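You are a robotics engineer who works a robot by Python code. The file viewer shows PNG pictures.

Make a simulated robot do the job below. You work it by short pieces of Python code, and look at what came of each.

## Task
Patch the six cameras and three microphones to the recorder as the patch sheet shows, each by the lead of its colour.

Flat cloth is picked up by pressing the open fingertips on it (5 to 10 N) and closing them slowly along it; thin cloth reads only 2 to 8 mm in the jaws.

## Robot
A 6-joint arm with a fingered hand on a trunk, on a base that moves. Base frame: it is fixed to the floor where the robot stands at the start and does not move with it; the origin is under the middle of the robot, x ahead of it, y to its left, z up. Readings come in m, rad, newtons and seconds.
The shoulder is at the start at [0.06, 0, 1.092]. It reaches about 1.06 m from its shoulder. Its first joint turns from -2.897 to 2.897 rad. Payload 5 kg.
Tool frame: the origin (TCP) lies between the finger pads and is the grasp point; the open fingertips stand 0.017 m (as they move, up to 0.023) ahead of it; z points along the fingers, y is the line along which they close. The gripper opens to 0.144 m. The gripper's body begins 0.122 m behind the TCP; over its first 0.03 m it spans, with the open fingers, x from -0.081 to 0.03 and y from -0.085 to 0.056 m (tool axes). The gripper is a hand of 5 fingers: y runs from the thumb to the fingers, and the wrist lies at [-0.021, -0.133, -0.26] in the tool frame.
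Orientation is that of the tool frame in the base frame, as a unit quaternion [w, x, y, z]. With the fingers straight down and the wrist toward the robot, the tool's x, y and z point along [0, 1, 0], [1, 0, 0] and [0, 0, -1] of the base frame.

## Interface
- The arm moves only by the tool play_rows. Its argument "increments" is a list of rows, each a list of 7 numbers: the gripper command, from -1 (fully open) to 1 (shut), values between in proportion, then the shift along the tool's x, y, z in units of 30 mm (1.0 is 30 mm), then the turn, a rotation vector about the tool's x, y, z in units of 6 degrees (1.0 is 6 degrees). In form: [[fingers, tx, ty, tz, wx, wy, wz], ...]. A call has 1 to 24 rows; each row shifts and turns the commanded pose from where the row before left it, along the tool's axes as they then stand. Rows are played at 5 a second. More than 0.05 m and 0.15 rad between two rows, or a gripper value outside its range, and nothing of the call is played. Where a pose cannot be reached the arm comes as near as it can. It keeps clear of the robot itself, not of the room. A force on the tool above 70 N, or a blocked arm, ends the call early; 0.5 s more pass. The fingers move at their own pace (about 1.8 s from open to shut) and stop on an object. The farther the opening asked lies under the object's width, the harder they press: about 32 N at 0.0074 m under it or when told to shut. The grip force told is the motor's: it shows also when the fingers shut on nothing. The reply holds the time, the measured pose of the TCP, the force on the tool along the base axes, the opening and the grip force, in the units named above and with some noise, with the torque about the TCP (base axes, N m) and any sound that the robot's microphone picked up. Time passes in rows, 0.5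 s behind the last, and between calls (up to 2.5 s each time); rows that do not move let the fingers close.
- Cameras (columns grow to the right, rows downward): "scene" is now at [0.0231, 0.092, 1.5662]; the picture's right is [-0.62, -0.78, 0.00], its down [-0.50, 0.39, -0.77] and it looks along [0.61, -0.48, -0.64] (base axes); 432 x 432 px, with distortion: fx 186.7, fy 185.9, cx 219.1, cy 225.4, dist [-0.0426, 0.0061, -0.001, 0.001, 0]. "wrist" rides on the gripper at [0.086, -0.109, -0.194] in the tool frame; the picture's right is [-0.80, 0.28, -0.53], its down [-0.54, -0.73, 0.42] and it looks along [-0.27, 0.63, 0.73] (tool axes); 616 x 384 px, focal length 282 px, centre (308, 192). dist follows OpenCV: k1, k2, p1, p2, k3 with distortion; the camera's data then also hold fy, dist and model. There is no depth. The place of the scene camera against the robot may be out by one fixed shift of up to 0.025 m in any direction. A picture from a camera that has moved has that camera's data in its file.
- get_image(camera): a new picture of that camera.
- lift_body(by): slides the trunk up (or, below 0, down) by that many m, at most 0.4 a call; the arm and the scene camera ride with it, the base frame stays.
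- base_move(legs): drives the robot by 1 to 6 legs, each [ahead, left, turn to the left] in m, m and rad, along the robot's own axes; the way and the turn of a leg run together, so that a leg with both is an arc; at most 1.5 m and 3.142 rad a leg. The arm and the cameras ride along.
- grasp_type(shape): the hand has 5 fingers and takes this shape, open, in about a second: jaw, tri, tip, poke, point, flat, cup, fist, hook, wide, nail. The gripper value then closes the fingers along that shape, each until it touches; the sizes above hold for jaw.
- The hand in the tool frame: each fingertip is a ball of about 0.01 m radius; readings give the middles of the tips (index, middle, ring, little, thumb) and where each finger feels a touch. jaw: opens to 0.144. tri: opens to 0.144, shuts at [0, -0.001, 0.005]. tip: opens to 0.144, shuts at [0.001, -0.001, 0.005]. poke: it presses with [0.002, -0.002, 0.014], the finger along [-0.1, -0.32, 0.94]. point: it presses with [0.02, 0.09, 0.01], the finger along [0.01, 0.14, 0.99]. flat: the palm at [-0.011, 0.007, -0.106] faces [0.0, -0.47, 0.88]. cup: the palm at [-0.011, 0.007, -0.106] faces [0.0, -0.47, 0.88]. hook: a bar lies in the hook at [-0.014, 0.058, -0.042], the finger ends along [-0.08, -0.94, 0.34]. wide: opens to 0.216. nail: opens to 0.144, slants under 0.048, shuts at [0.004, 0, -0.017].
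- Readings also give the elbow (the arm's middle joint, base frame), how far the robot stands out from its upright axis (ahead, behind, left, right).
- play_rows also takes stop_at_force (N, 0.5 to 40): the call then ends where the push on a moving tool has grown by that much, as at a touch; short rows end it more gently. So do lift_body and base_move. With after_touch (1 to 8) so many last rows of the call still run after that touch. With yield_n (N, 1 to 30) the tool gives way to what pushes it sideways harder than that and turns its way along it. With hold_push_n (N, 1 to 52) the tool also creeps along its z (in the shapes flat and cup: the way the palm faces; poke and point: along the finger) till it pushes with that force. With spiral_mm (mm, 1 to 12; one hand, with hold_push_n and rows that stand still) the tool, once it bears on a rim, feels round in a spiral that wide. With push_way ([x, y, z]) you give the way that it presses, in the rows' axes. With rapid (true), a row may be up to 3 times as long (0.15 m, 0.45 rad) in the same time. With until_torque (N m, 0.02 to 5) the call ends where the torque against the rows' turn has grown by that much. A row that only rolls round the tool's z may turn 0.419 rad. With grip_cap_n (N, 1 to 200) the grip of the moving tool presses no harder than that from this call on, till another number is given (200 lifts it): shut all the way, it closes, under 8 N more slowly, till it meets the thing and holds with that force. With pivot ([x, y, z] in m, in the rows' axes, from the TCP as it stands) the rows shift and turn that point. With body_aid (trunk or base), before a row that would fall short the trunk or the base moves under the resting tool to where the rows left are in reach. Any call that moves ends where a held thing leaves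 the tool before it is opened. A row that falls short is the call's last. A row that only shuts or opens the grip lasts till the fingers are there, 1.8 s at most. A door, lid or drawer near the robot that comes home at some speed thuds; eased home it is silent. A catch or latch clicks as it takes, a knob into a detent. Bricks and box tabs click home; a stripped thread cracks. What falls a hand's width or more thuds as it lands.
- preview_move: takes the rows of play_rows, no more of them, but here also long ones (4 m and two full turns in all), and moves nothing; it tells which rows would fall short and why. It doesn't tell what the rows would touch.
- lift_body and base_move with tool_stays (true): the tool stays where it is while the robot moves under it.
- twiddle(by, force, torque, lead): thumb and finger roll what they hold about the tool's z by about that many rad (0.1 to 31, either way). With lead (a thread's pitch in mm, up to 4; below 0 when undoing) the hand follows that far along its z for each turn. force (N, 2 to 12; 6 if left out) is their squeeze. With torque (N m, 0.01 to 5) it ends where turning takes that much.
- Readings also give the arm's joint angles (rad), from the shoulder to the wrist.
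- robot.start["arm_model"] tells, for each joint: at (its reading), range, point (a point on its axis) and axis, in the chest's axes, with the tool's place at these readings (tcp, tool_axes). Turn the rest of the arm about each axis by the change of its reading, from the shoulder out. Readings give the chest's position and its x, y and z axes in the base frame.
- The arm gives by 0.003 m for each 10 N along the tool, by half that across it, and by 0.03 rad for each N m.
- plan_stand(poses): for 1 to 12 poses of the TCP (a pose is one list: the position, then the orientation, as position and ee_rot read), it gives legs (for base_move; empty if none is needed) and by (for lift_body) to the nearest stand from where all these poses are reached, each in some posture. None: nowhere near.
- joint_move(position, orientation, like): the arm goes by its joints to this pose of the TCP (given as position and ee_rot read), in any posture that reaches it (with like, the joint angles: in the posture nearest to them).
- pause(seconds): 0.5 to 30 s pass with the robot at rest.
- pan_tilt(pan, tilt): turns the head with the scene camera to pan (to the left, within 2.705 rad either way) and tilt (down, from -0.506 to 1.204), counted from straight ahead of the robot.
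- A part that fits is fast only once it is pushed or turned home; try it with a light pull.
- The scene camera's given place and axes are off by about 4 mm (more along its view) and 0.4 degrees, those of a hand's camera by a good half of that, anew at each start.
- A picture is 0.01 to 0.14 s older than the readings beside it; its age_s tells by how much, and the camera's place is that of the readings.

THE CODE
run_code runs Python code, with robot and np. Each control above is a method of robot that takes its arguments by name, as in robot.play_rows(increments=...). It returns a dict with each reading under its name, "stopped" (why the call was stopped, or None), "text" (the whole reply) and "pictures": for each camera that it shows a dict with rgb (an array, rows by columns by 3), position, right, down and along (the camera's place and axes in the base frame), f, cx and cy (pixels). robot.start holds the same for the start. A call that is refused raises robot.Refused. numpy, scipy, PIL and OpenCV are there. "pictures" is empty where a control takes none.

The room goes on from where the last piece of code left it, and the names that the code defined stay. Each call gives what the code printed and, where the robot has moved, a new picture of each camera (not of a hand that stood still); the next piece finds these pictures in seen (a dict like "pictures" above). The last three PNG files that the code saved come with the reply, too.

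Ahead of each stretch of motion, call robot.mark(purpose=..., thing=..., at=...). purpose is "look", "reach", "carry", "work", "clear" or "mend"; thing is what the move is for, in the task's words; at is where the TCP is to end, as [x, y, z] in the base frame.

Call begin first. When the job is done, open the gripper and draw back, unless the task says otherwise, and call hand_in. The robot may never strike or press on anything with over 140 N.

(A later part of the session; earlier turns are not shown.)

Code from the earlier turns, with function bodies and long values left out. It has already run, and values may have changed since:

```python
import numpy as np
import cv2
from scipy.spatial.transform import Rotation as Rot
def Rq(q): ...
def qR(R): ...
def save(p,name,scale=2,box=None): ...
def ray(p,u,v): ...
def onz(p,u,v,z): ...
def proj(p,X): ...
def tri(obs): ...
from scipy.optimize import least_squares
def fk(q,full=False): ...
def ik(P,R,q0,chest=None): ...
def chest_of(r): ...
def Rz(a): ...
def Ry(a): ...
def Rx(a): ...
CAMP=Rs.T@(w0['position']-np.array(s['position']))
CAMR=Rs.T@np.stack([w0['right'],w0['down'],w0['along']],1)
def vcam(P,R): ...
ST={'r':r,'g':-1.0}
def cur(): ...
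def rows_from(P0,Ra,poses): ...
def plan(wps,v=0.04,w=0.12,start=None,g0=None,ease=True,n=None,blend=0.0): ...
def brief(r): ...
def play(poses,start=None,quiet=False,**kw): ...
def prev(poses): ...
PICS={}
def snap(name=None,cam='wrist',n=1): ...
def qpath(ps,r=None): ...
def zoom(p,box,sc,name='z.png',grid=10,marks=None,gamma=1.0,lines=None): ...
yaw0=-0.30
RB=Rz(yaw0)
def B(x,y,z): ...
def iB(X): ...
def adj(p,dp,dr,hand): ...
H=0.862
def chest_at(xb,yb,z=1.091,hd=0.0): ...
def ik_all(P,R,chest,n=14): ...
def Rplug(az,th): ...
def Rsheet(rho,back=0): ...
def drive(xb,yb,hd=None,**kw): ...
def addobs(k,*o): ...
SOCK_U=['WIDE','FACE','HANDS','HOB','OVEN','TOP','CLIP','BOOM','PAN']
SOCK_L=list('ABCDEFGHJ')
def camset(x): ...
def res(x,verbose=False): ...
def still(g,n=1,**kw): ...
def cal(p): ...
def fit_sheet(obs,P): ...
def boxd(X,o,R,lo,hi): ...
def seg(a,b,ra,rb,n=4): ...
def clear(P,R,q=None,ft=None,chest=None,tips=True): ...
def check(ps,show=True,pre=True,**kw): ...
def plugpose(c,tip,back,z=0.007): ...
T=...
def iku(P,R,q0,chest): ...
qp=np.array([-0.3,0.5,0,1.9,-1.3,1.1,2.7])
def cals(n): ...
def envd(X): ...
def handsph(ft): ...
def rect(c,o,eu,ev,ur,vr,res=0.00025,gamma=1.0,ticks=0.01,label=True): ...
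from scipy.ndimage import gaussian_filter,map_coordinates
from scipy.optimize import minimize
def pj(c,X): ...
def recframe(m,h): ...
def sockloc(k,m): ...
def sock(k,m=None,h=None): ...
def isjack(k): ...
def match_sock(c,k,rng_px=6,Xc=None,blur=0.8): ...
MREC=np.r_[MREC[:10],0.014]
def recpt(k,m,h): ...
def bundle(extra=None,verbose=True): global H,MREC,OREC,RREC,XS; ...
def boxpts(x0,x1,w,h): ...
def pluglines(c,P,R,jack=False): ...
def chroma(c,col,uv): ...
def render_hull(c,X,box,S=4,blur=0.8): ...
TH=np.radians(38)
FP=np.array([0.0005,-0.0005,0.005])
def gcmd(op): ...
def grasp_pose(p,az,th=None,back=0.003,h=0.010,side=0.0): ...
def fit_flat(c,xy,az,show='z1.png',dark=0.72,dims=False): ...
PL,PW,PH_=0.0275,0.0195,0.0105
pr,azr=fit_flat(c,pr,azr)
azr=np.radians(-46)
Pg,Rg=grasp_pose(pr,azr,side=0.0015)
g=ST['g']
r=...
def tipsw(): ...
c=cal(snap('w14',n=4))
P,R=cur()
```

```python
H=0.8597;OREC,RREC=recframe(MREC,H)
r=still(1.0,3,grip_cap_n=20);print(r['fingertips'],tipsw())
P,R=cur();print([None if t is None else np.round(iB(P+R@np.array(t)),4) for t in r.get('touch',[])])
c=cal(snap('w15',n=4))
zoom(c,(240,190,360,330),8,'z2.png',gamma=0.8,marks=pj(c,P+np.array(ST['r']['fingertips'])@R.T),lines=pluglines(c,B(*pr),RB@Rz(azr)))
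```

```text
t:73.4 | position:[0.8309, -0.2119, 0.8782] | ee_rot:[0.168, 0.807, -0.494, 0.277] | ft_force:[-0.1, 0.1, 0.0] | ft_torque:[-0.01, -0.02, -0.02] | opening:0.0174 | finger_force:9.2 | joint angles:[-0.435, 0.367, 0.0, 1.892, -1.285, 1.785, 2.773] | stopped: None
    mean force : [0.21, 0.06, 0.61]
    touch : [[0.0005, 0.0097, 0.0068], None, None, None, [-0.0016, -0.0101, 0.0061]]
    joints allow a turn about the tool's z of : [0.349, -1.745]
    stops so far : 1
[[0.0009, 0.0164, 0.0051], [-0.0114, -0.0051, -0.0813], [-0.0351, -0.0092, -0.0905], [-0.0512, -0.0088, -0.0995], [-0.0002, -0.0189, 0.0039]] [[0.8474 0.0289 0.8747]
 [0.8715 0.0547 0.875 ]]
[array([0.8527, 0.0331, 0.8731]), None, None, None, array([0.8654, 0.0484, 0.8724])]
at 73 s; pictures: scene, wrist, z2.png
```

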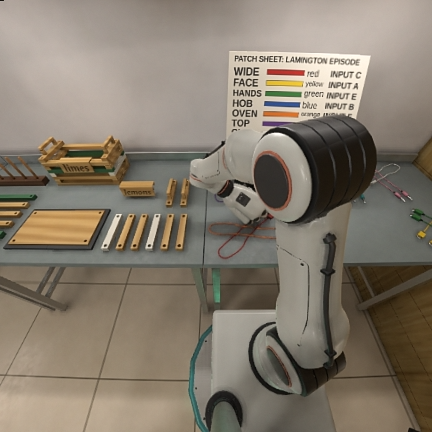

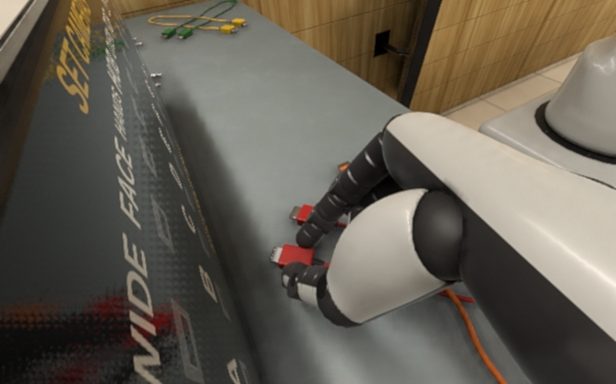

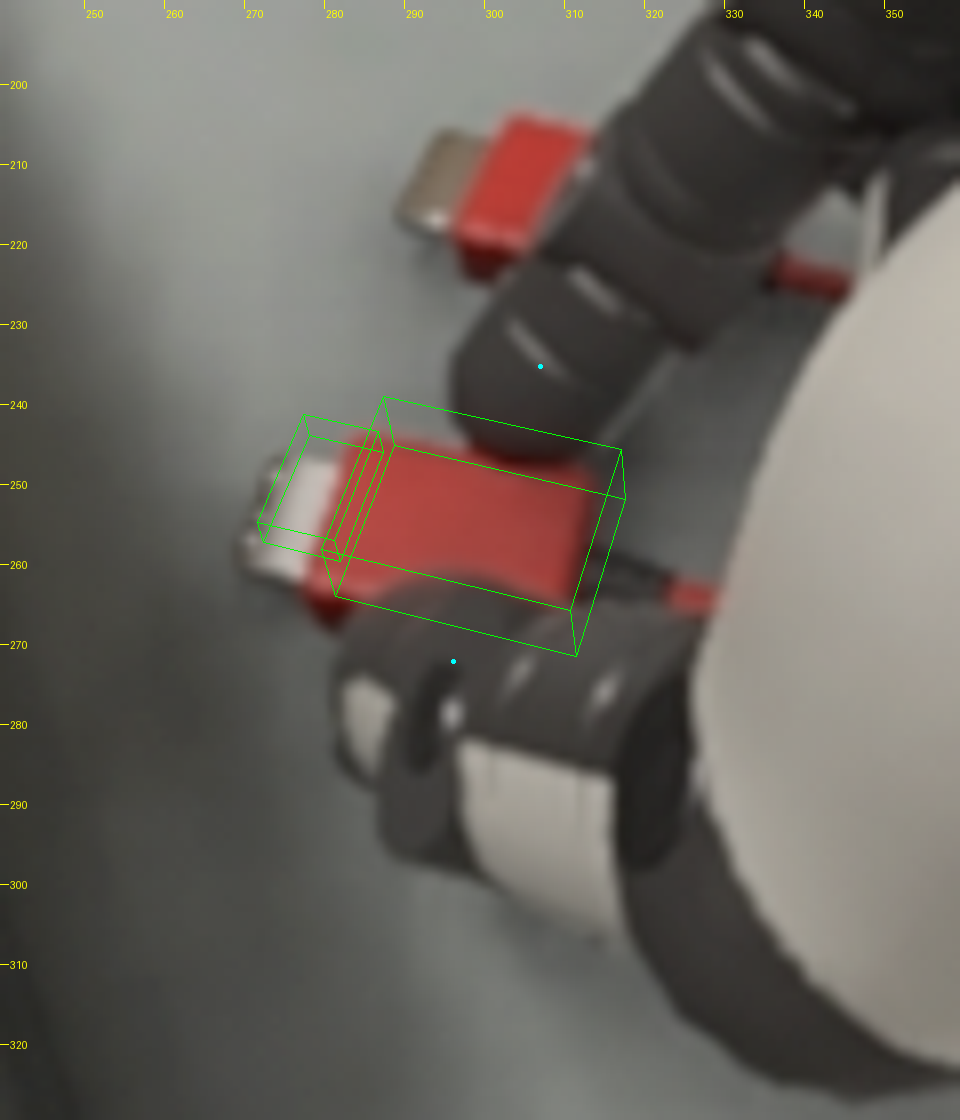

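```python
P,R=cur()
# plug pose in the tool frame, assuming it stayed flat on the bench
Rpt=Ry(-TH).T@np.eye(3);Rpt=Rplug(0,TH).T@RB
robot.mark(purpose="carry",thing="the red plug to input C",at=list(sock('C')-RREC[:,0]*0.02))
r=play(plan([(P+B(-0.003,0,0.024),R,1)],v=0.007));print(r['fingertips'])
c=cal(snap('w16',n=4));P,R=cur()
zoom(c,(240,190,360,330),8,'z2.png',gamma=0.8,marks=pj(c,P+np.array(ST['r']['fingertips'])@R.T))
```

```text
t:74.8 | position:[0.8287, -0.2104, 0.9031] | ee_rot:[0.168, 0.807, -0.494, 0.277] | ft_force:[-0.1, 0.0, -1.3] | ft_torque:[0.03, 0.0, 0.0] | opening:0.0174 | finger_force:9.0 | joint angles:[-0.435, 0.323, 0.0, 1.883, -1.306, 1.838, 2.714] | stopped: None
    touch : [[0.0004, 0.0103, 0.0064], None, None, None, [-0.0013, -0.01, 0.0063]]
    joints allow a turn about the tool's z of : [0.524, -1.745]
    stops so far : 1
[[0.0009, 0.0164, 0.0051], [-0.012, -0.0031, -0.083], [-0.0351, -0.0062, -0.093], [-0.0533, -0.007, -0.0995], [-0.0002, -0.0189, 0.0039]]
at 75 s; pictures: scene, wrist, z2.png
```

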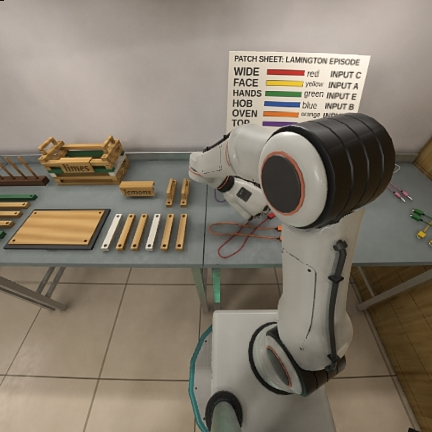

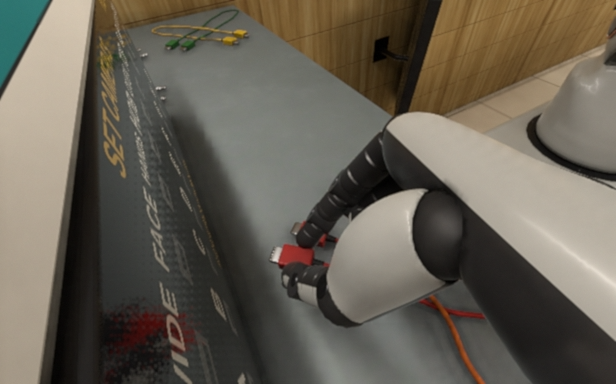

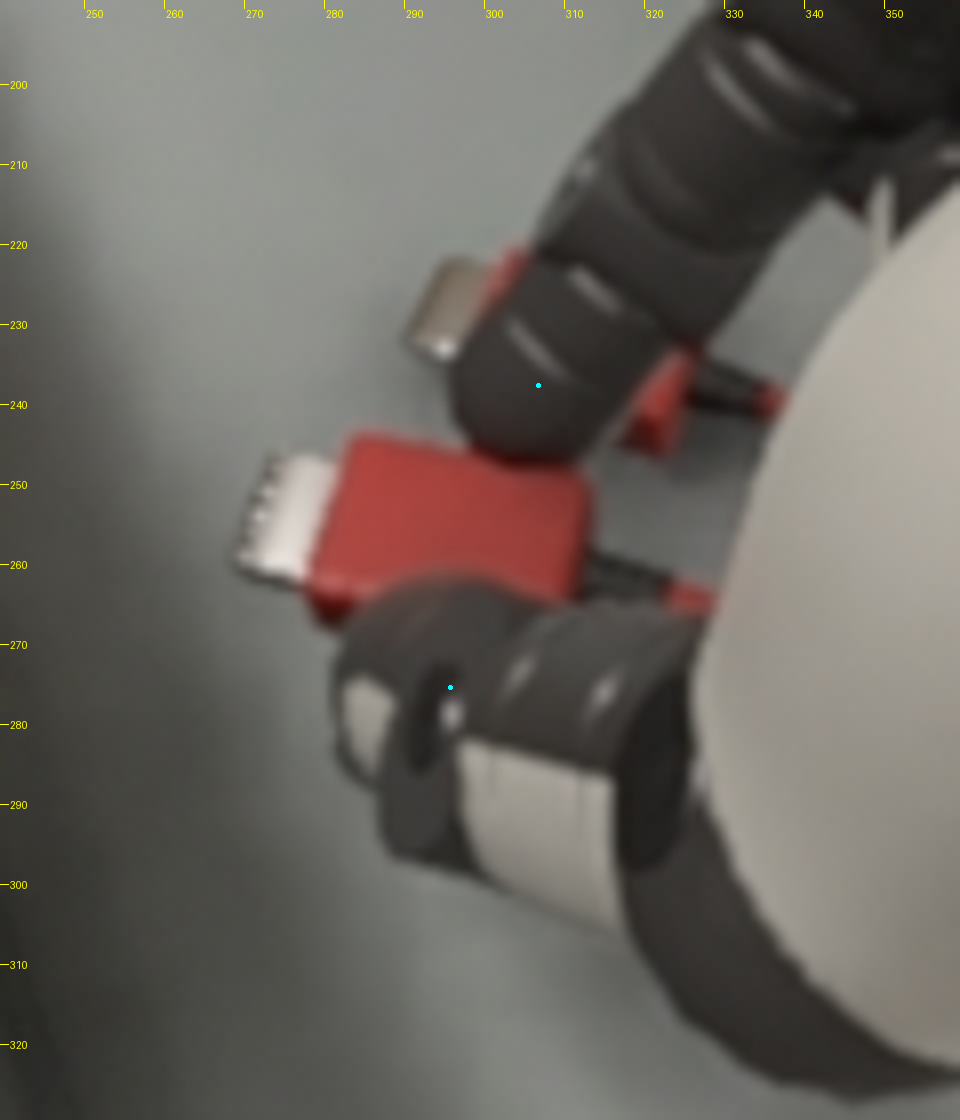

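```python
P,R=cur()
for i in range(6):
    o=robot.get_image(camera='wrist');p=o['pictures']['wrist'];A=np.stack([p['right'],p['down'],p['along']],1)
    print(np.round((R.T@(p['position']-P)-CAMP)*1000,2),np.round(Rot.from_matrix((R@CAMR).T@A).as_rotvec()*1000,2),p['age_s'])
print(o['text'],o['taken'])
for n in['w15','w16','w14']:
    p=PICS[n];print(n,p['position'],p['along'])
```

```text
[-0.11  1.44  1.94] [1.61 1.34 1.72] 0.088
[-0.11  1.44  1.94] [1.61 1.34 1.72] 0.088
[-0.11  1.44  1.94] [1.61 1.34 1.72] 0.088
[-0.11  1.44  1.94] [1.61 1.34 1.72] 0.088
[-0.11  1.44  1.94] [1.61 1.34 1.72] 0.088
[-0.11  1.44  1.94] [1.61 1.34 1.72] 0.088
taken 
w15 [ 0.9056 -0.1163  1.0858] [-0.4477 -0.4959 -0.7441]
w16 [ 0.901  -0.1171  1.1088] [-0.4486 -0.4961 -0.7434]
w14 [ 0.9054 -0.1162  1.0861] [-0.4467 -0.4958 -0.7448]
at 75 s; pictures: none, as the robot has not moved
```

```python
def orth(A): u,_,vt=np.linalg.svd(A);return u@vt
CAMR=orth(CAMR);CAMP=np.array([0.0863,-0.1089,-0.1946])
def pose_of(p):
    R=orth(np.stack([p['right'],p['down'],p['along']],1))@CAMR.T;return p['position']-R@CAMP,R
def cur(): return pose_of(robot.get_image(camera='wrist')['pictures']['wrist'])
a=robot.get_image(camera='wrist')['pictures']['wrist']['rgb'];b=robot.get_image(camera='wrist')['pictures']['wrist']['rgb'];print('same image',(a==b).all())
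print(pose_of(PICS['w15'])[0],pose_of(PICS['w14'])[0],cur()[0])
c=cal(PICS['w14'])
# corners read from the enlarged picture: top face FL,FR,BR,BL ; bottom FL ; tip top front corners
print(np.round([iB(onz(c,*uv,H+0.012)) for uv in [(278.3,258.3),(285.3,239),(314.8,246),(309.5,265.5)]],4))
for h in(0.010,0.012,0.014):
    X=np.array([onz(c,*uv,H+h) for uv in [(278.3,258.3),(285.3,239),(314.8,246),(309.5,265.5)]])
    print(h,np.round(np.linalg.norm(X-np.roll(X,1,0),axis=1),4),np.round(pj(c,X[[0,3]]-[0,0,h]),1))
zoom(c,(260,230,335,280),20,'z2.png',gamma=0.7,grid=5)
```

```text
same image False
[ 0.83218121 -0.21110071  0.87892186] [ 0.83223877 -0.21095196  0.8791083 ] [ 0.82738556 -0.21201444  0.90204357]
[[0.8782 0.0343 0.8717]
 [0.8648 0.0204 0.8717]
 [0.8462 0.0401 0.8717]
 [0.859  0.0536 0.8717]]
0.01 [0.0275 0.0195 0.0274 0.0188] [[280.  263.9]
 [310.3 271.1]]
0.012 [0.0273 0.0193 0.0272 0.0186] [[280.4 265.1]
 [310.4 272.2]]
0.014 [0.027  0.0191 0.0269 0.0184] [[280.7 266.2]
 [310.6 273.3]]
at 75 s; pictures: z2.png
```

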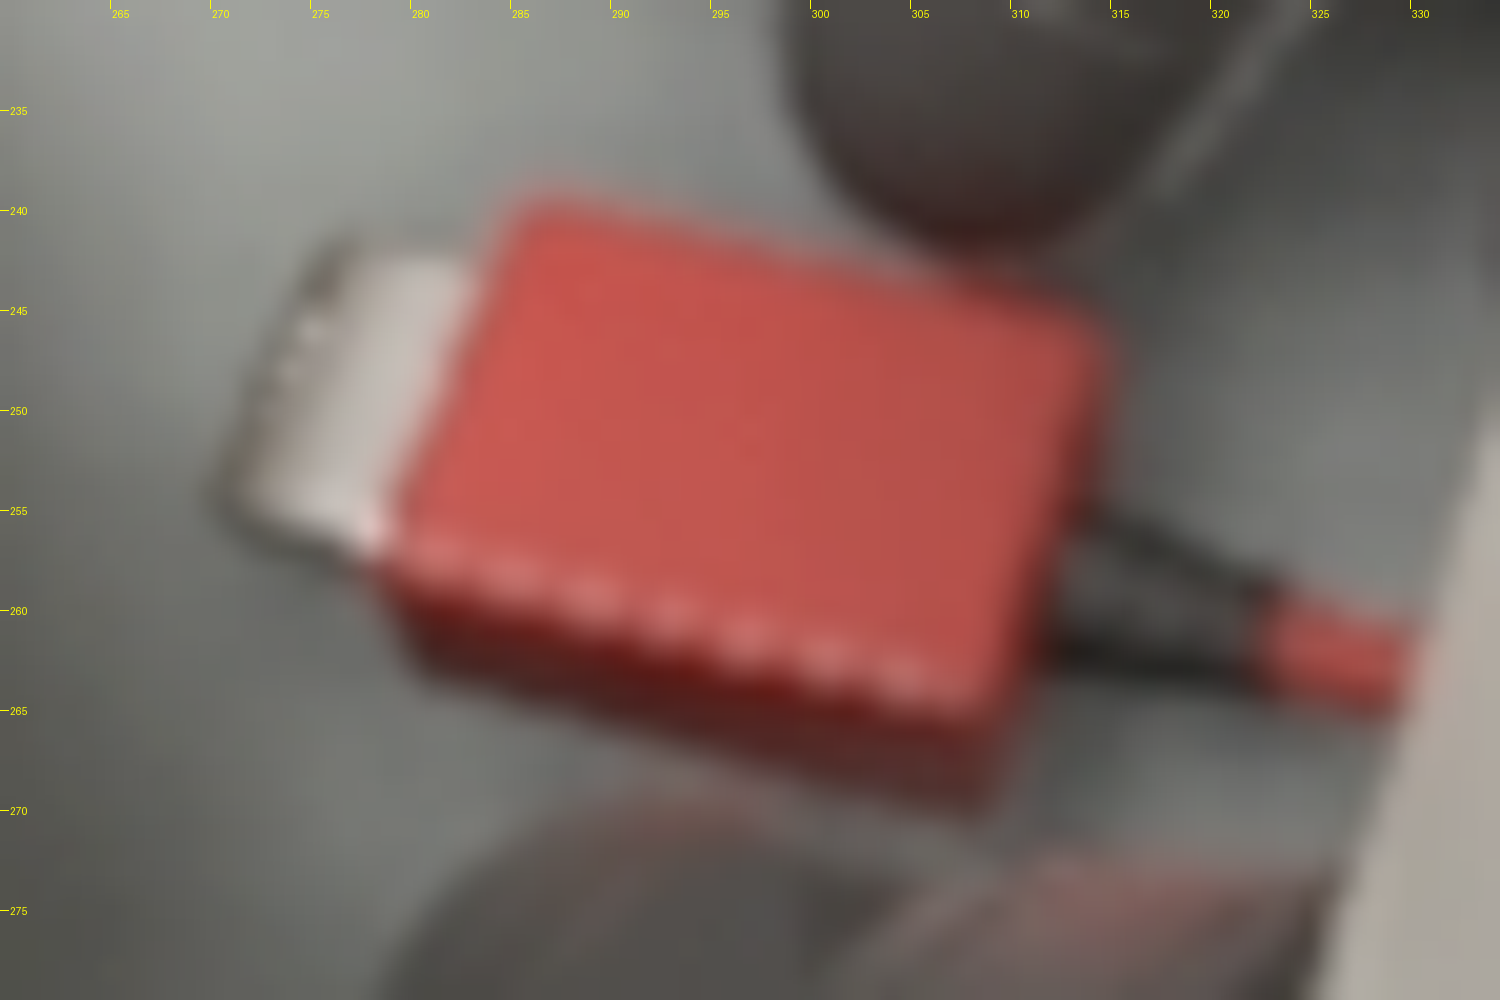

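```python
RD={'w12':([0.831,-0.2126,0.9022],[0.177,0.801,-0.501,0.275]),'w13':([0.8309,-0.2124,0.9038],[0.176,0.799,-0.504,0.276]),'w14':([0.831,-0.2118,0.8784],[0.168,0.806,-0.494,0.278]),'w15':([0.8309,-0.2119,0.8782],[0.168,0.807,-0.494,0.277]),'w16':([0.8287,-0.2104,0.9031],[0.168,0.807,-0.494,0.277]),'w11':([0.7785,-0.2109,0.9898],[0.099,0.896,-0.348,0.258])}
for n,(Pp,q) in RD.items():
    p=PICS[n];Pc,Rc=pose_of(p);v=dict(p);v.update(vcam(Pp,Rq(q)))
    print(n,'cam-reading',np.round(iB(Pc-Pp)*1000,1),np.round(iB(Rot.from_matrix(Rc@Rq(q).T).as_rotvec())*1000,1))
    for nm,cc in(('cam',cal(p)),('read',cal(v))):
        out=[]
        for k in['FACE','HANDS','HOB','B','C','D']:
            o=match_sock(cc,k,rng_px=3)
            if o and o[1]>0.75: out.append(f"{k}{np.round(o[2],1)}")
        print('    ',nm,' '.join(out))
```

```text
w12 cam-reading [-0.8  1.4  1.2] [-0.9  1.7 -1.3]
     cam FACE[ 1.4 -1.2] HANDS[ 0.9 -1.3] B[ 0.9 -0.2] C[ 0.7 -0.5]
     read FACE[ 0.1 -2.1] HANDS[-0.  -1.1] B[-0.2 -0.4] C[-0.3 -0.6]
w13 cam-reading [-1.1  0.9  0.3] [ 3.2 -1.  -0.3]
     cam FACE[ 2.3 -0.7] HANDS[ 1.6 -1.2] B[1.6 0.2] C[ 0.9 -1.1]
     read FACE[-0.2 -0.2] HANDS[-0.5 -0.8] B[-0.6 -0.6] C[-0.6 -0.9]
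w14 cam-reading [0.9 1.2 0.7] [ 0.9  1.9 -0.4]
     cam B[-2.2  1.4] C[-2.4 -0.2] D[-2.6 -1.1]
     read B[-0.8 -0.6] C[-1.3 -1.7] D[-1.5 -2.2]
w15 cam-reading [1.  1.1 0.7] [-0.4  0.3 -1.5]
     cam B[-2.3  1.3] C[-2.4 -0.1] D[-2.6 -1. ]
     read B[-0.8 -0.6] C[-1.2 -1.4] D[-1.3 -1.5]
w16 cam-reading [-0.8 -1.9 -1.1] [-1.3  0.6 -2.3]
     cam B[ 0.8 -1.7] C[ 0.4 -1.9] D[ 0.3 -2. ]
     read B[0.3 1.2] C[-0.3  0.2] D[-0.6 -0.5]
w11 cam-reading [ 0.3  2.4 -1. ] [-1.   0.3  1. ]
     cam FACE[-0.1  1.8] HANDS[0.2 1.8] HOB[0.4 1.8] B[-0.4  2.1] C[-0.2  1.8] D[-0.1  2.1]
     read FACE[ 0.4 -2.6] HANDS[ 0.7 -1.7] HOB[ 0.8 -1.2] B[-0.2 -1.2] C[ 0.1 -1. ] D[ 0.2 -0.4]
at 75 s; pictures: none, as the robot has not moved
```

```python
PL,PW,PH_,TL=0.028,0.020,0.0115,0.009
def bodypts(ch=0.0011):
    out=[]
    for sx in(-1,1):
        for sy in(-1,1):
            for sz in(-1,1):
                e=np.array([PL,PW,PH_])/2*[sx,sy,sz];sg=np.array([sx,sy,sz])
                for k in range(3):
                    v=e-sg*ch;v[k]=e[k];out.append(v)
    return np.array(out)
def toolcam(p):
    q=dict(p);q.update(vcam(np.zeros(3),np.eye(3)));return cal(q)
def fit_body(c,P0,R0_,show='z1.png',dark=0.62,pts=None,free=(0,1,5),lines=None,rad=0.03):
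    """fits shift along the plug's x,y (and z) and turns about its axes to the colour silhouette"""
    pts=bodypts() if pts is None else pts
    uv=pj(c,P0+R0_[:,2]*0.004)[0];m=chroma(c,None,uv);r_=int(rad*c['f']/np.linalg.norm(P0-c['position']))+3
    box=(max(int(uv[0])-r_,0),max(int(uv[1])-r_,0),min(int(uv[0])+r_,616),min(int(uv[1])+r_,384));M=m[box[1]:box[3],box[0]:box[2]].copy()
    a=c['rgb'][box[1]:box[3],box[0]:box[2]].astype(float);lum=a.mean(2);bg=np.percentile(lum[M<0.2],75)
    occ=cv2.morphologyEx(((lum<dark*bg)&(M<0.35)).astype(np.uint8),cv2.MORPH_OPEN,np.ones((5,5),np.uint8));occ=cv2.dilate(occ,np.ones((3,3),np.uint8))>0
    def pose(x):
        y=np.zeros(6);y[list(free)]=x;return P0+R0_@y[:3]*1e-3,R0_@Rot.from_rotvec(y[3:]*0.05).as_matrix()
    def f(x):
        P,R=pose(x);I=render_hull(c,P+pts@R.T,box);return (((I-M)**2)*(~occ)).sum()
    n=len(free);x=np.zeros(n)
    for st in(2,0.7): x=minimize(f,x,method='Nelder-Mead',options=dict(initial_simplex=x+np.vstack([np.zeros(n),np.eye(n)*st]),xatol=0.03,fatol=0.01)).x
    P,R=pose(x)
    if show: zoom(c,box,max(4,640//(box[2]-box[0])),show,lines=(lines or pluglines)(c,P,R),gamma=0.8)
    return P,R,f(x)
def held0(Pw,Rw):
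    """plug lying on the bench, between the tips, in the tool frame"""
    up=Rw.T@[0,0,1];x=np.array([1.,0,0]);x-=up*(x@up);x/=np.linalg.norm(x);Rp=np.stack([x,np.cross(up,x),up],1)
    P0=FP+x*0.004;P0=P0+up*((H+PH_/2)-(Pw+Rw@P0)[2]);return P0,Rp
P0,Rp=held0(np.array(RD['w15'][0]),Rq(RD['w15'][1]))
for n in['w15','w16']:
    Pp,Rq_,e=fit_body(toolcam(PICS[n]),P0,Rp);print(n,np.round(Rp.T@Pp*1000,2),np.round(np.degrees(Rot.from_matrix(Rp.T@Rq_).as_rotvec()),1),round(e,1))
HP,HR=Pp,Rq_
def ins_pose(k,gap,off=(0,0)):
    """tool pose with the held plug's tip 'gap' before socket k; off=(left,up)"""
    R=RREC@HR.T;tip=HP+HR[:,0]*TIP
    return sock(k)+RREC@np.array([-gap,off[0],off[1]])-R@tip,R
TIP=PL/2+TL
Pi,Ri=ins_pose('C',0.012)
ps=plan([(Pi-RREC[:,0]*0.008+[0,0,0.0],Ri,1),(Pi,Ri,1)],v=0.012,w=0.11,blend=0.5)
ok=check(ps);print(clear(*ins_pose('C',-TL),tips=True))
```

```text
w15 [  7.51   1.48 -12.75] [-0.  -0.   6.5] 49.6
w16 [  7.65   1.27 -12.75] [-0.   0.   8.5] 58.4
8 rows; ikerr 0.0 max dq 0.11 end q [-0.35 -0.02  2.25 -1.41  1.24  2.61] {'bench': (0.031, 0), 'rec': (0.028, 7), 'sheet': (0.03, 0)}
{'bench': 0.052561716655048614, 'lip': 0.31152719008588586, 'wall': 0.33202715933027815, 'rwall': 0.8301138525672571, 'rec': 0.0067838750768657845, 'sheet': 0.059565501263936525, 'kit': 0.19238680333069877, 'panel': 0.28126376452269625, 'strip': 0.5761849840835492}
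at 75 s; pictures: scene, wrist, z1.png
```

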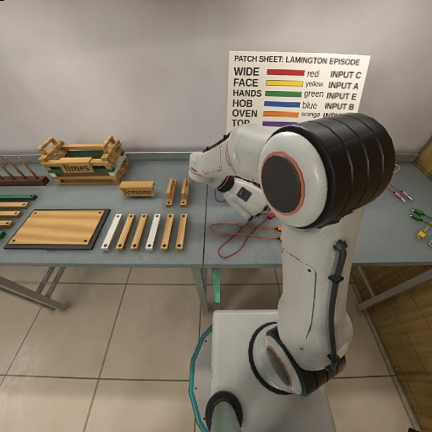

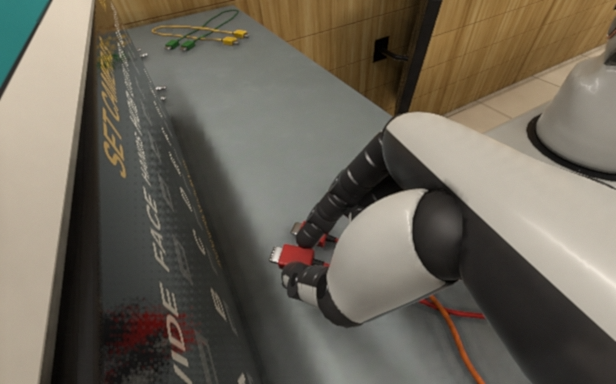

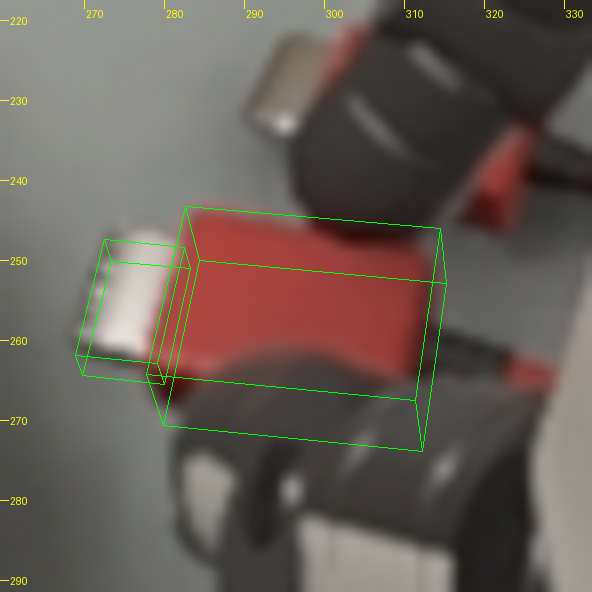

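```python
def edge_obs(c,P,R,E,search=2.5):
    a=cv2.GaussianBlur(c['rgb'].astype(np.float32),(0,0),0.5);out=[]
    ts=np.arange(-search,search+0.01,0.25)
    for i,(p0,p1,n) in enumerate(E):
        X=np.array([np.array(p0)*(1-t)+np.array(p1)*t for t in np.linspace(0,1,n)])*1e-3;uv=pj(c,P+X@R.T)
        d=uv[-1]-uv[0];d/=np.linalg.norm(d);nn=np.array([-d[1],d[0]])
        for x,u in zip(X,uv):
            def samp(o): 
                pts=u+(ts[:,None]+o)*nn
                return np.mean([np.stack([map_coordinates(a[...,k],[(pts+s_*d)[:,1],(pts+s_*d)[:,0]],order=1) for k in range(3)],1) for s_ in(-0.7,0,0.7)],0)
            g=np.linalg.norm(samp(0.6)-samp(-0.6),axis=1);j=int(np.argmax(g*np.exp(-0.5*(ts/(search*1.2))**2)))
            if 0<j<len(ts)-1 and g[j]>6:
                w=np.clip(g-0.6*g[j],0,None)*(abs(ts-ts[j])<1.3);t=(w*ts).sum()/w.sum();out.append((i,x,u+t*nn,nn,min(g[j]/25,1)))
    return out
def fit_edges(c,P0,R0_,E,free=(0,1,5),its=(3,2,1.5),show='z1.png',lines=None,prior=(3,3,3,3,3,3),rad=0.03):
    def pose(x):
        y=np.zeros(6);y[list(free)]=x;return P0+R0_@y[:3]*1e-3,R0_@Rot.from_rotvec(y[3:]*0.05).as_matrix()
    x=np.zeros(len(free));pr_=np.array(prior)[list(free)]
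    for s_ in its:
        O=edge_obs(c,*pose(x),E,s_);X=np.array([o[1] for o in O]);U=np.array([o[2] for o in O]);N=np.array([o[3] for o in O]);Wt=np.array([o[4] for o in O])
        def f(x):
            P,R=pose(x);return np.r_[((pj(c,P+X@R.T)-U)*N).sum(1)*np.sqrt(Wt)/0.35,x/pr_]
        o=least_squares(f,x,loss='cauchy');x=o.x
    P,R=pose(x);r_=((pj(c,P+X@R.T)-U)*N).sum(1);I=np.array([o[0] for o in O])
    info={int(i):round(float(np.median(r_[I==i])),2) for i in np.unique(I)}
    if show:
        uv=pj(c,P)[0];k=int(rad*c['f']/np.linalg.norm(P-c['position']))+3;box=(int(uv[0])-k,int(uv[1])-k,int(uv[0])+k,int(uv[1])+k)
        zoom(c,box,max(4,640//(2*k)),show,lines=[pj(c,P+np.array([e[0],e[1]])*1e-3@R.T) for e in E],marks=U,gamma=0.8)
    return P,R,info
def flatE(xf=13.6,xr=-13.6,yf=-9.7,yn=9.3,yt=-7,ytn=7,xt=22.6,zt=5.5,held=False):
    E=[((12,yf,zt),(-12,yf,zt),16),((xf,-7,zt),(xf,7,zt),9),((xr,-8,zt),(xr,3 if held else 8,zt),7),((12,yn,zt),(8 if held else -12,yn,zt),3 if held else 12),
       ((16,yt,2.2),(20.5,yt,2.2),4),((16,ytn,2.2),(20.5,ytn,2.2),4),((xt,-5,1.5),(xt,5,1.5),6)]
    return E
c=cal(PICS['w14']);P,R,info=fit_edges(c,B(0.862,0.0371,H+PH_/2),RB@Rz(np.radians(-46.5)),flatE(),show='z1.png')
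print(np.round(iB(P),4),np.degrees(Rot.from_matrix(RB.T@R).as_rotvec()),info)
for n in['w15','w16']:
    Pp,Rq_,info=fit_edges(toolcam(PICS[n]),HP,Rp@Rz(0.07),flatE(held=True),show='z2.png');print(n,np.round(Rp.T@Pp*1000,2),np.round(np.degrees(Rot.from_matrix(Rp.T@Rq_).as_rotvec()),1),info)
```

```text
[0.8622 0.0365 0.8654] [  0.           0.         -46.68621152] {0: 0.02, 1: 0.05, 2: -0.11, 3: -0.13, 4: 0.19, 5: -0.32, 6: 0.92}
w15 [  8.16   2.41 -12.75] [ 0.  -0.   1.7] {0: -0.02, 1: 0.03, 2: -0.41, 3: 0.09, 4: 0.13, 5: -0.25, 6: 1.03}
w16 [  8.15   2.47 -12.75] [-0. -0.  1.] {0: 0.0, 1: -0.18, 2: 0.07, 3: -0.05, 4: 0.14, 5: -0.16, 6: 0.83}
at 75 s; pictures: z1.png, z2.png
```

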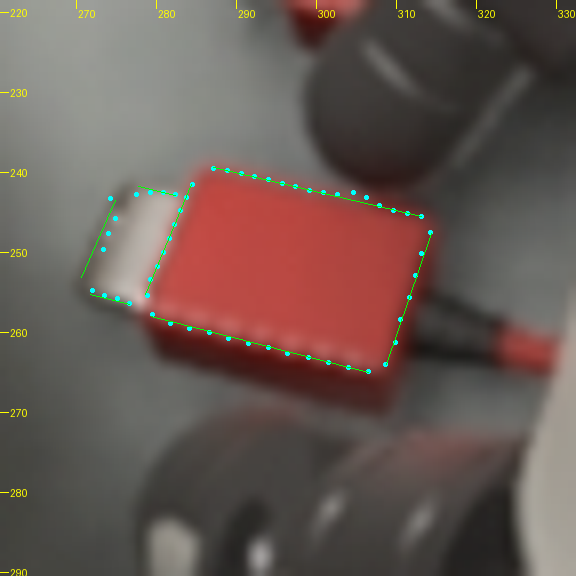

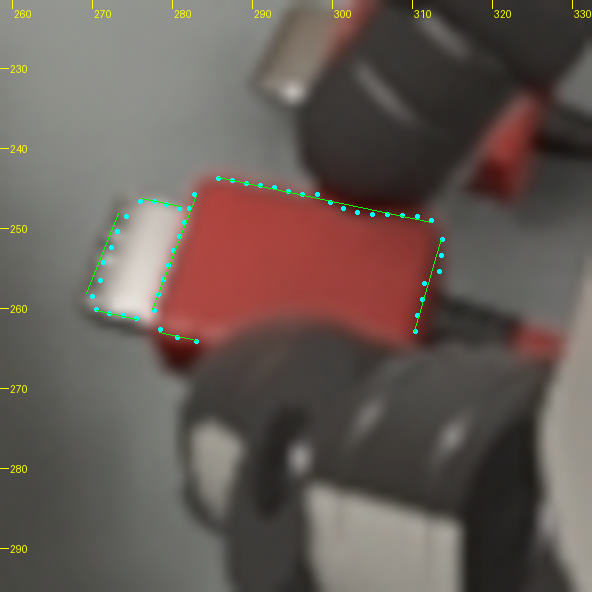

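```python
_flatE=flatE
def flatE(held=False): return _flatE(held=held)[:6]
HP,HR,info=fit_edges(toolcam(PICS['w16']),Pp,Rq_,flatE(held=True),show=None)
def handmask(uv):
    u,v=uv;return (v>105 and u>268+max(0,(215-v))*0.95 and v<345) or (u>300 and v>200)
def pnp(p,k0,verbose=False,skip=(),thr=0.78):
    c=cal(p);obs=[]
    for k in SOCK_U+SOCK_L:
        if k in skip or k in DONE: continue
        u=pj(c,sock(k))[0]
        if (sock(k)-c['position'])@c['along']<0.03 or handmask(u+[8,0]): continue
        o=match_sock(c,k,rng_px=3.75)
        if o and o[1]>thr and np.abs(o[2]).max()<6: obs.append((k,o[0],o[1]))
    X=np.array([sock(k) for k,_,_ in obs]);U=np.array([u for _,u,_ in obs])
    f=lambda x:np.r_[((pj(adj(c,x[:3]*1e-3,x[3:]*1e-3,True),X)-U)/0.2).ravel(),x[:3]/1.2,x[3:]/2.5]
    o=least_squares(f,np.zeros(6),loss='cauchy');x=o.x;c2=adj(c,x[:3]*1e-3,x[3:]*1e-3,True)
    r_=pj(c2,X)-U
    print('pnp',len(obs),'shift',np.round(RREC.T@(c2['position']-c['position'])*1000,1),'rot',np.round(x[3:],1),'rms',np.round(np.sqrt((r_**2).mean()),2),{k:np.round(e,1).tolist() for (k,_,_),e in zip(obs,r_) if verbose or np.abs(e).max()>0.6})
    return c2
DONE=[]
def true_tool(p,c2):
    """tool pose that goes with the corrected camera"""
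    t=toolcam(p);At=np.stack([t['right'],t['down'],t['along']],1);A=np.stack([c2['right'],c2['down'],c2['along']],1)
    R=orth(A@At.T);return c2['position']-R@t['position'],R
def tip_err(k,name=None,show='z2.png',refit=True,**kw):
    global HP,HR
    p=snap(name,n=4);c2=pnp(p,k,**kw);Pt,Rt=true_tool(p,c2)
    if refit:
        P_,R_,info=fit_edges(toolcam(p),HP,HR,flatE(held=True),show=None)
        print('in hand moved',np.round(HR.T@(P_-HP)*1000,1),np.round(np.degrees(Rot.from_matrix(HR.T@R_).as_rotvec()),1),info);HP,HR=P_,R_
    tip=Pt+Rt@(HP+HR[:,0]*TIP);e=RREC.T@(tip-sock(k));ang=np.degrees(Rot.from_matrix(RREC.T@Rt@HR).as_rotvec())
    print('tip-socket (in,left,up) mm',np.round(e*1000,2),'angles',np.round(ang,1))
    if show:
        X=sock(k);q=lambda a,b:pj(c2,X+RREC@np.array([0,a,b]))[0]
        sl=[[q(-.0074,-.0027),q(.0074,-.0027),q(.0074,.0027),q(-.0074,.0027),q(-.0074,-.0027)]]
        zoom(c2,(215,205,335,305),9,show,gamma=0.65,lines=sl+[pj(c2,Pt+(HP+np.array([e_[0],e_[1]])*1e-3@HR.T)@Rt.T) for e_ in flatE(True)])
    return e,ang
Pi,Ri=ins_pose('C',0.010)
ps=plan([(Pi-RREC[:,0]*0.008,Ri,1),(Pi,Ri,1)],v=0.012,w=0.11,blend=0.5)
if check(ps):
    r=play(ps);e,ang=tip_err('C','w17',verbose=True)
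    print('by reading',np.round(RREC.T@(np.array(r['position'])-Pi)*1000,1),'by cam',np.round(RREC.T@(cur()[0]-Pi)*1000,1))
```

```text
10 rows; ikerr 0.0 max dq 0.11 end q [-0.3  -0.08  2.32 -1.43  1.08  2.58] {'bench': (0.03, 0), 'rec': (0.028, 9), 'sheet': (0.029, 0)}
t:76.8 | position:[0.8356, -0.2337, 0.9192] | ee_rot:[0.089, 0.911, -0.255, 0.313] | ft_force:[1.1, -0.5, -0.1] | ft_torque:[-0.02, 0.01, 0.02] | opening:0.0029 | finger_force:0.1 | joint angles:[-0.389, 0.014, 0.0, 2.234, -1.407, 1.332, 2.644] | stopped: stopped in row 8: the held thing left the tool; the commanded pose is now the measured one
    joints allow a turn about the tool's z of : [1.571, -0.873]
    stops so far : 1
    stopped in row 8 : the held thing left the tool; the commanded pose is now the measured one
pnp 15 shift [ 0.5 -1.  -1.2] rot [0.1 2.2 1.6] rms 0.21 {'FACE': [0.0, -0.1], 'HOB': [-0.0, 0.1], 'OVEN': [-0.0, 0.1], 'TOP': [-0.0, -0.0], 'CLIP': [-0.1, -1.0], 'BOOM': [0.1, -0.0], 'PAN': [0.1, 0.1], 'B': [-0.0, 0.1], 'C': [0.1, -0.1], 'D': [0.0, 0.0], 'E': [0.0, 0.1], 'F': [0.0, -0.1], 'G': [-0.0, -0.3], 'H': [0.0, 0.3], 'J': [-0.0, -0.2]}
in hand moved [-0.3  0.5 -0. ] [ 0.  -0.  -2.2] {0: 0.07, 2: 0.18, 3: -0.03}
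tip-socket (in,left,up) mm [-23.2    0.72  -7.94] angles [ -0.3  -0.1 -14.4]
by reading [-13.8   7.4  -6.6] by cam [-12.6   8.8  -6.8]
at 77 s; pictures: scene, wrist, z2.png
```

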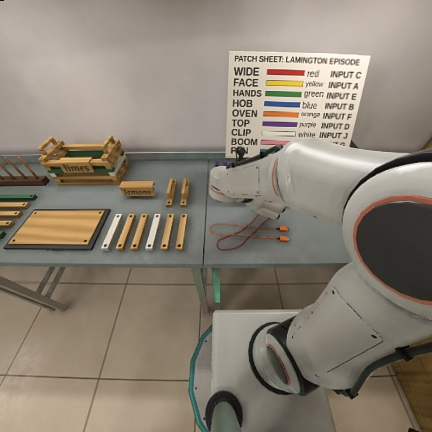

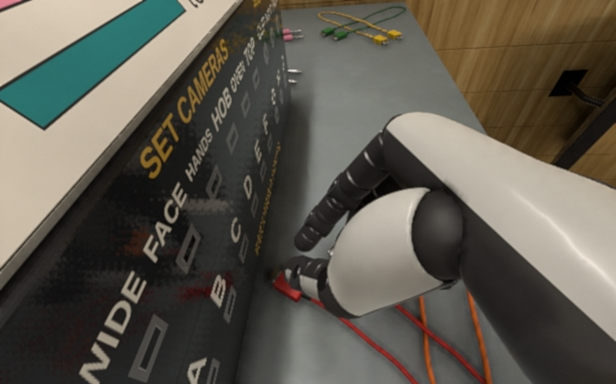

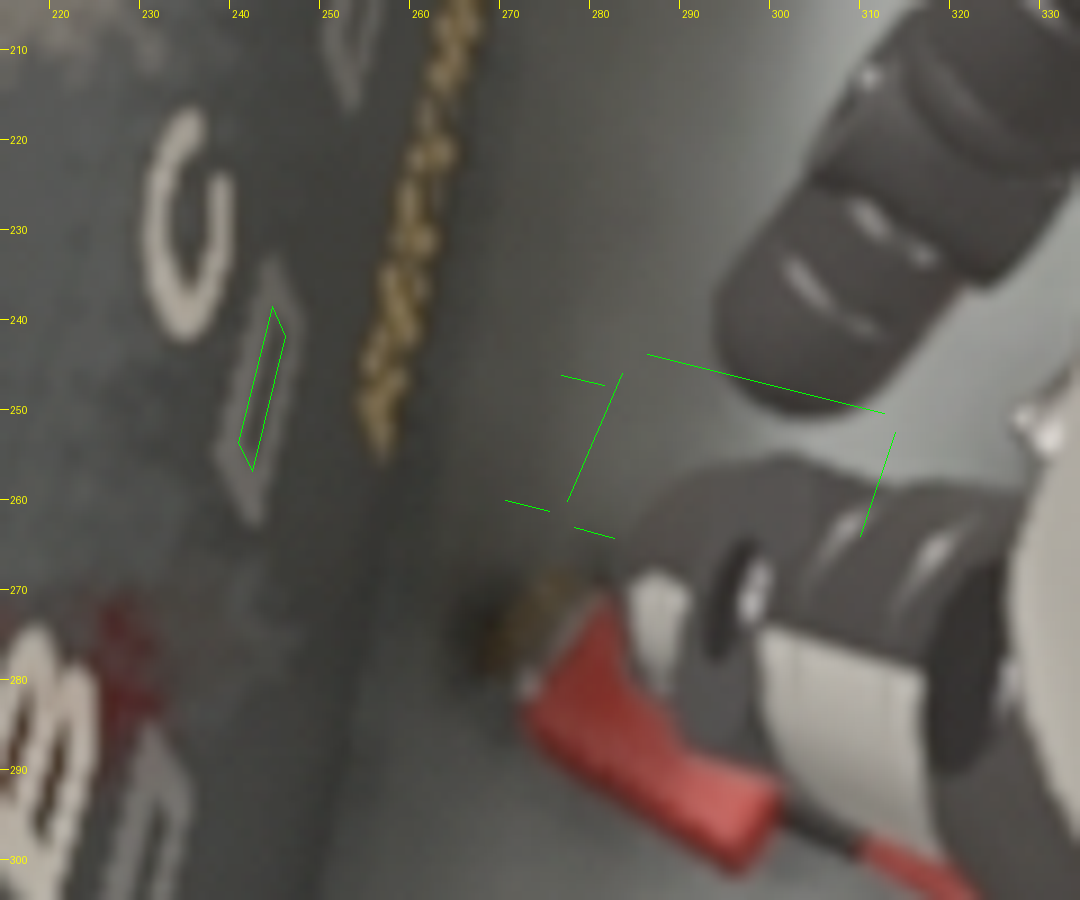

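```python
t=toolcam(PICS['w11'])
def onx(c,u,v,x): d=ray(c,u,v);return c['position']+d*(x-c['position'][0])/d[0]
for nm,uv,xx in[('mid DIP hole',(342,233.5),-0.004),('mid knuckle low',(335,241),-0.008),('mid PIP',(350,195),-0.004),('index tip',(319,226),0.003),('index DIP',(323,193),0.013),('index PIP',(345,160),0.016),('thumb tip',(303,266),0.002),('thumb IP hole',(286,321),0.015),('thumb IP back',(290,345),0.008)]:
    print(nm,np.round(onx(t,*uv,xx),4))
ft=[[0.0034,0.0291,-0.0166],[-0.0121,-0.0051,-0.067],[0.0021,-0.03,-0.0179]]
zoom(PICS['w11'],(260,120,420,370),5,'z1.png',gamma=0.55,marks=pj(t,np.array(ft)))
c=cal(PICS['w17']);print(np.round([iB(onz(c,*uv,H+0.011)) for uv in[(272.5,284),(282,270.5),(297,299),(301,291)]],4))
zoom(PICS['w17'],(200,180,520,384),5,'z2.png',gamma=0.7)
```

```text
mid DIP hole [-0.004   0.004  -0.0425]
mid knuckle low [-0.008   0.0048 -0.0287]
mid PIP [-0.004   0.0434 -0.0397]
index tip [ 0.003   0.0171 -0.0167]
index DIP [ 0.013   0.0413 -0.0254]
index PIP [ 0.016   0.0597 -0.0523]
thumb tip [ 0.002  -0.0169 -0.0095]
thumb IP hole [ 0.015  -0.0659 -0.0394]
thumb IP back [ 0.008  -0.0758 -0.0389]
[[0.9028 0.0316 0.8707]
 [0.8952 0.0179 0.8707]
 [0.8787 0.0454 0.8707]
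 [0.8755 0.038  0.8707]]
at 77 s; pictures: z1.png, z2.png
```

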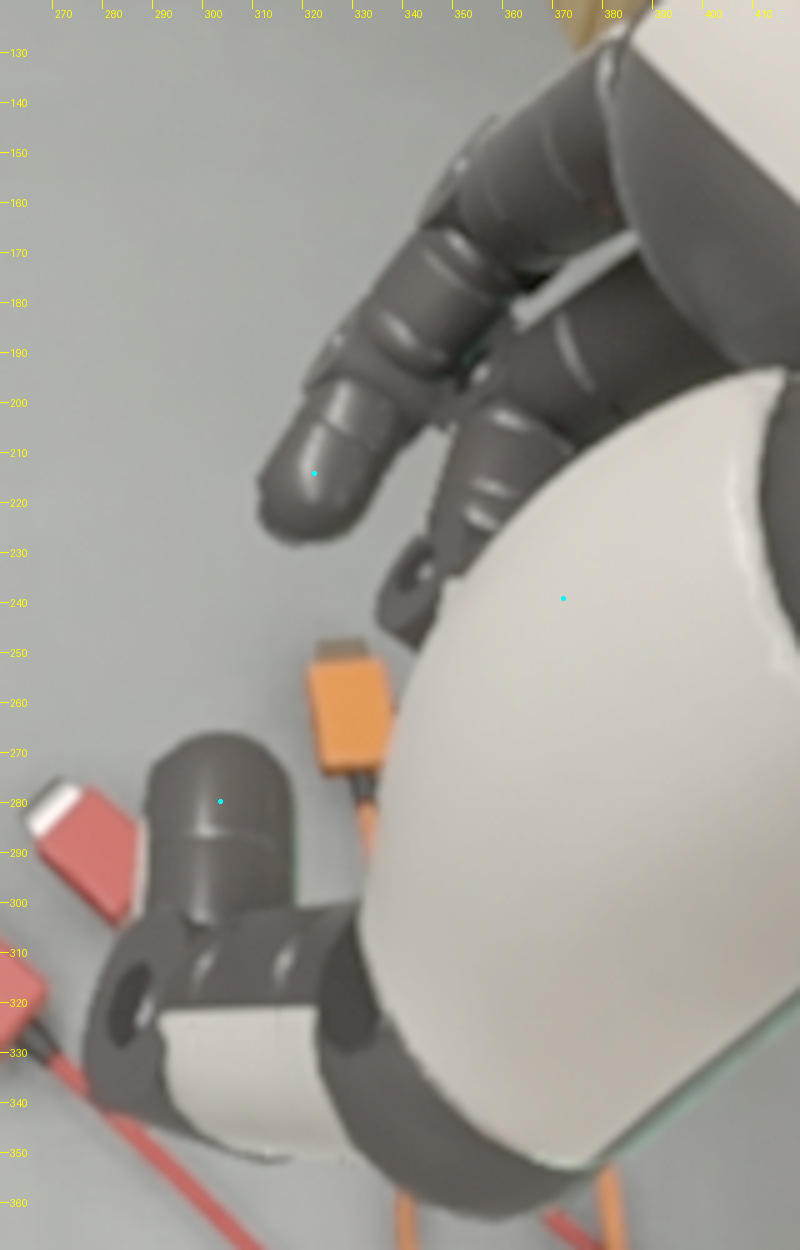

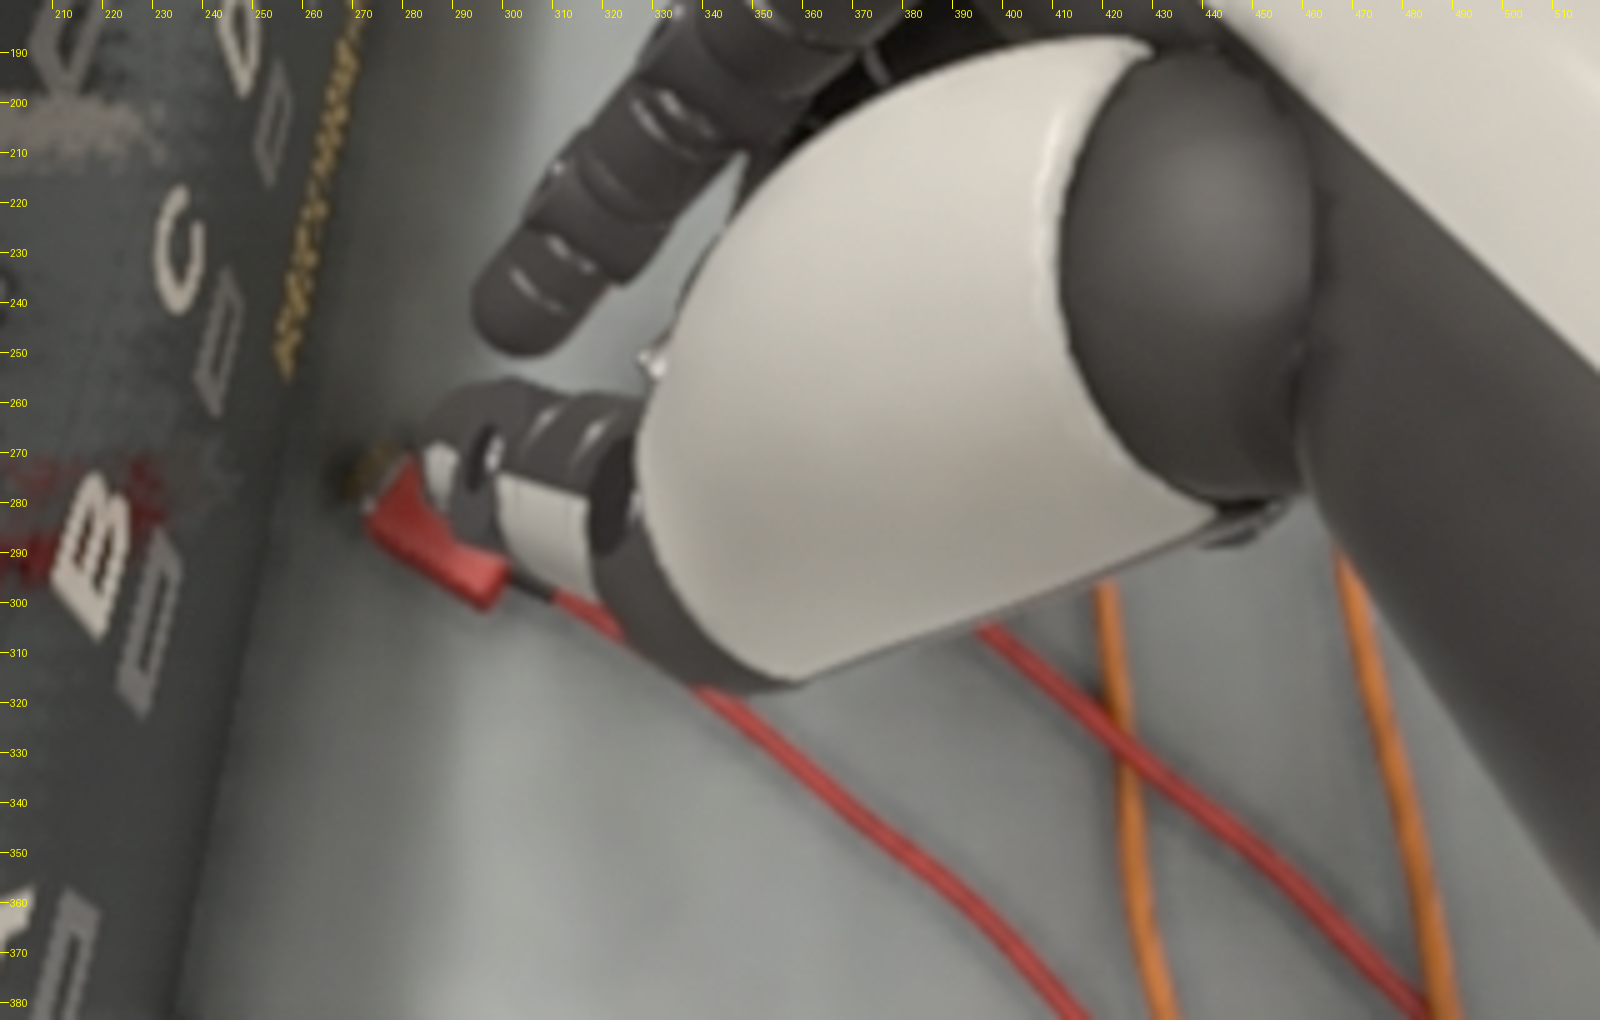

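```python
robot.mark(purpose="mend",thing="the red plug that slipped out",at=list(B(0.887,0.033,0.862)))
ST['r']=robot.grasp_type(shape='nail');ST['g']=-1;print(ST['r']['fingertips'])
p=snap('w18',n=4);c=pnp(p,'C')
P,R,info=fit_edges(c,B(0.887,0.034,H+PH_/2),RB@Rz(np.radians(-30)),flatE(),show='z1.png',its=(4,3,2,1.5))
print(np.round(iB(P),4),np.degrees(Rot.from_matrix(RB.T@R).as_rotvec()),info)
zoom(p,(200,180,520,384),5,'z2.png',gamma=0.7)
```

```text
[[0.0004, 0.0715, 0.0073], [-0.0123, -0.0046, -0.0673], [-0.0352, -0.0105, -0.0788], [-0.0529, -0.0124, -0.0881], [-0.0002, -0.0795, 0.0039]]
pnp 16 shift [ 0.7 -0.9 -1.5] rot [1.2 0.9 0.6] rms 0.19 {'CLIP': [-0.1, -0.8]}
[0.8864 0.0299 0.8654] [  0.           0.         -30.88841165] {0: 0.03, 1: -0.01, 2: 0.01, 3: -0.14, 4: 1.12, 5: -0.65}
at 78 s; pictures: scene, wrist, z1.png, z2.png
```

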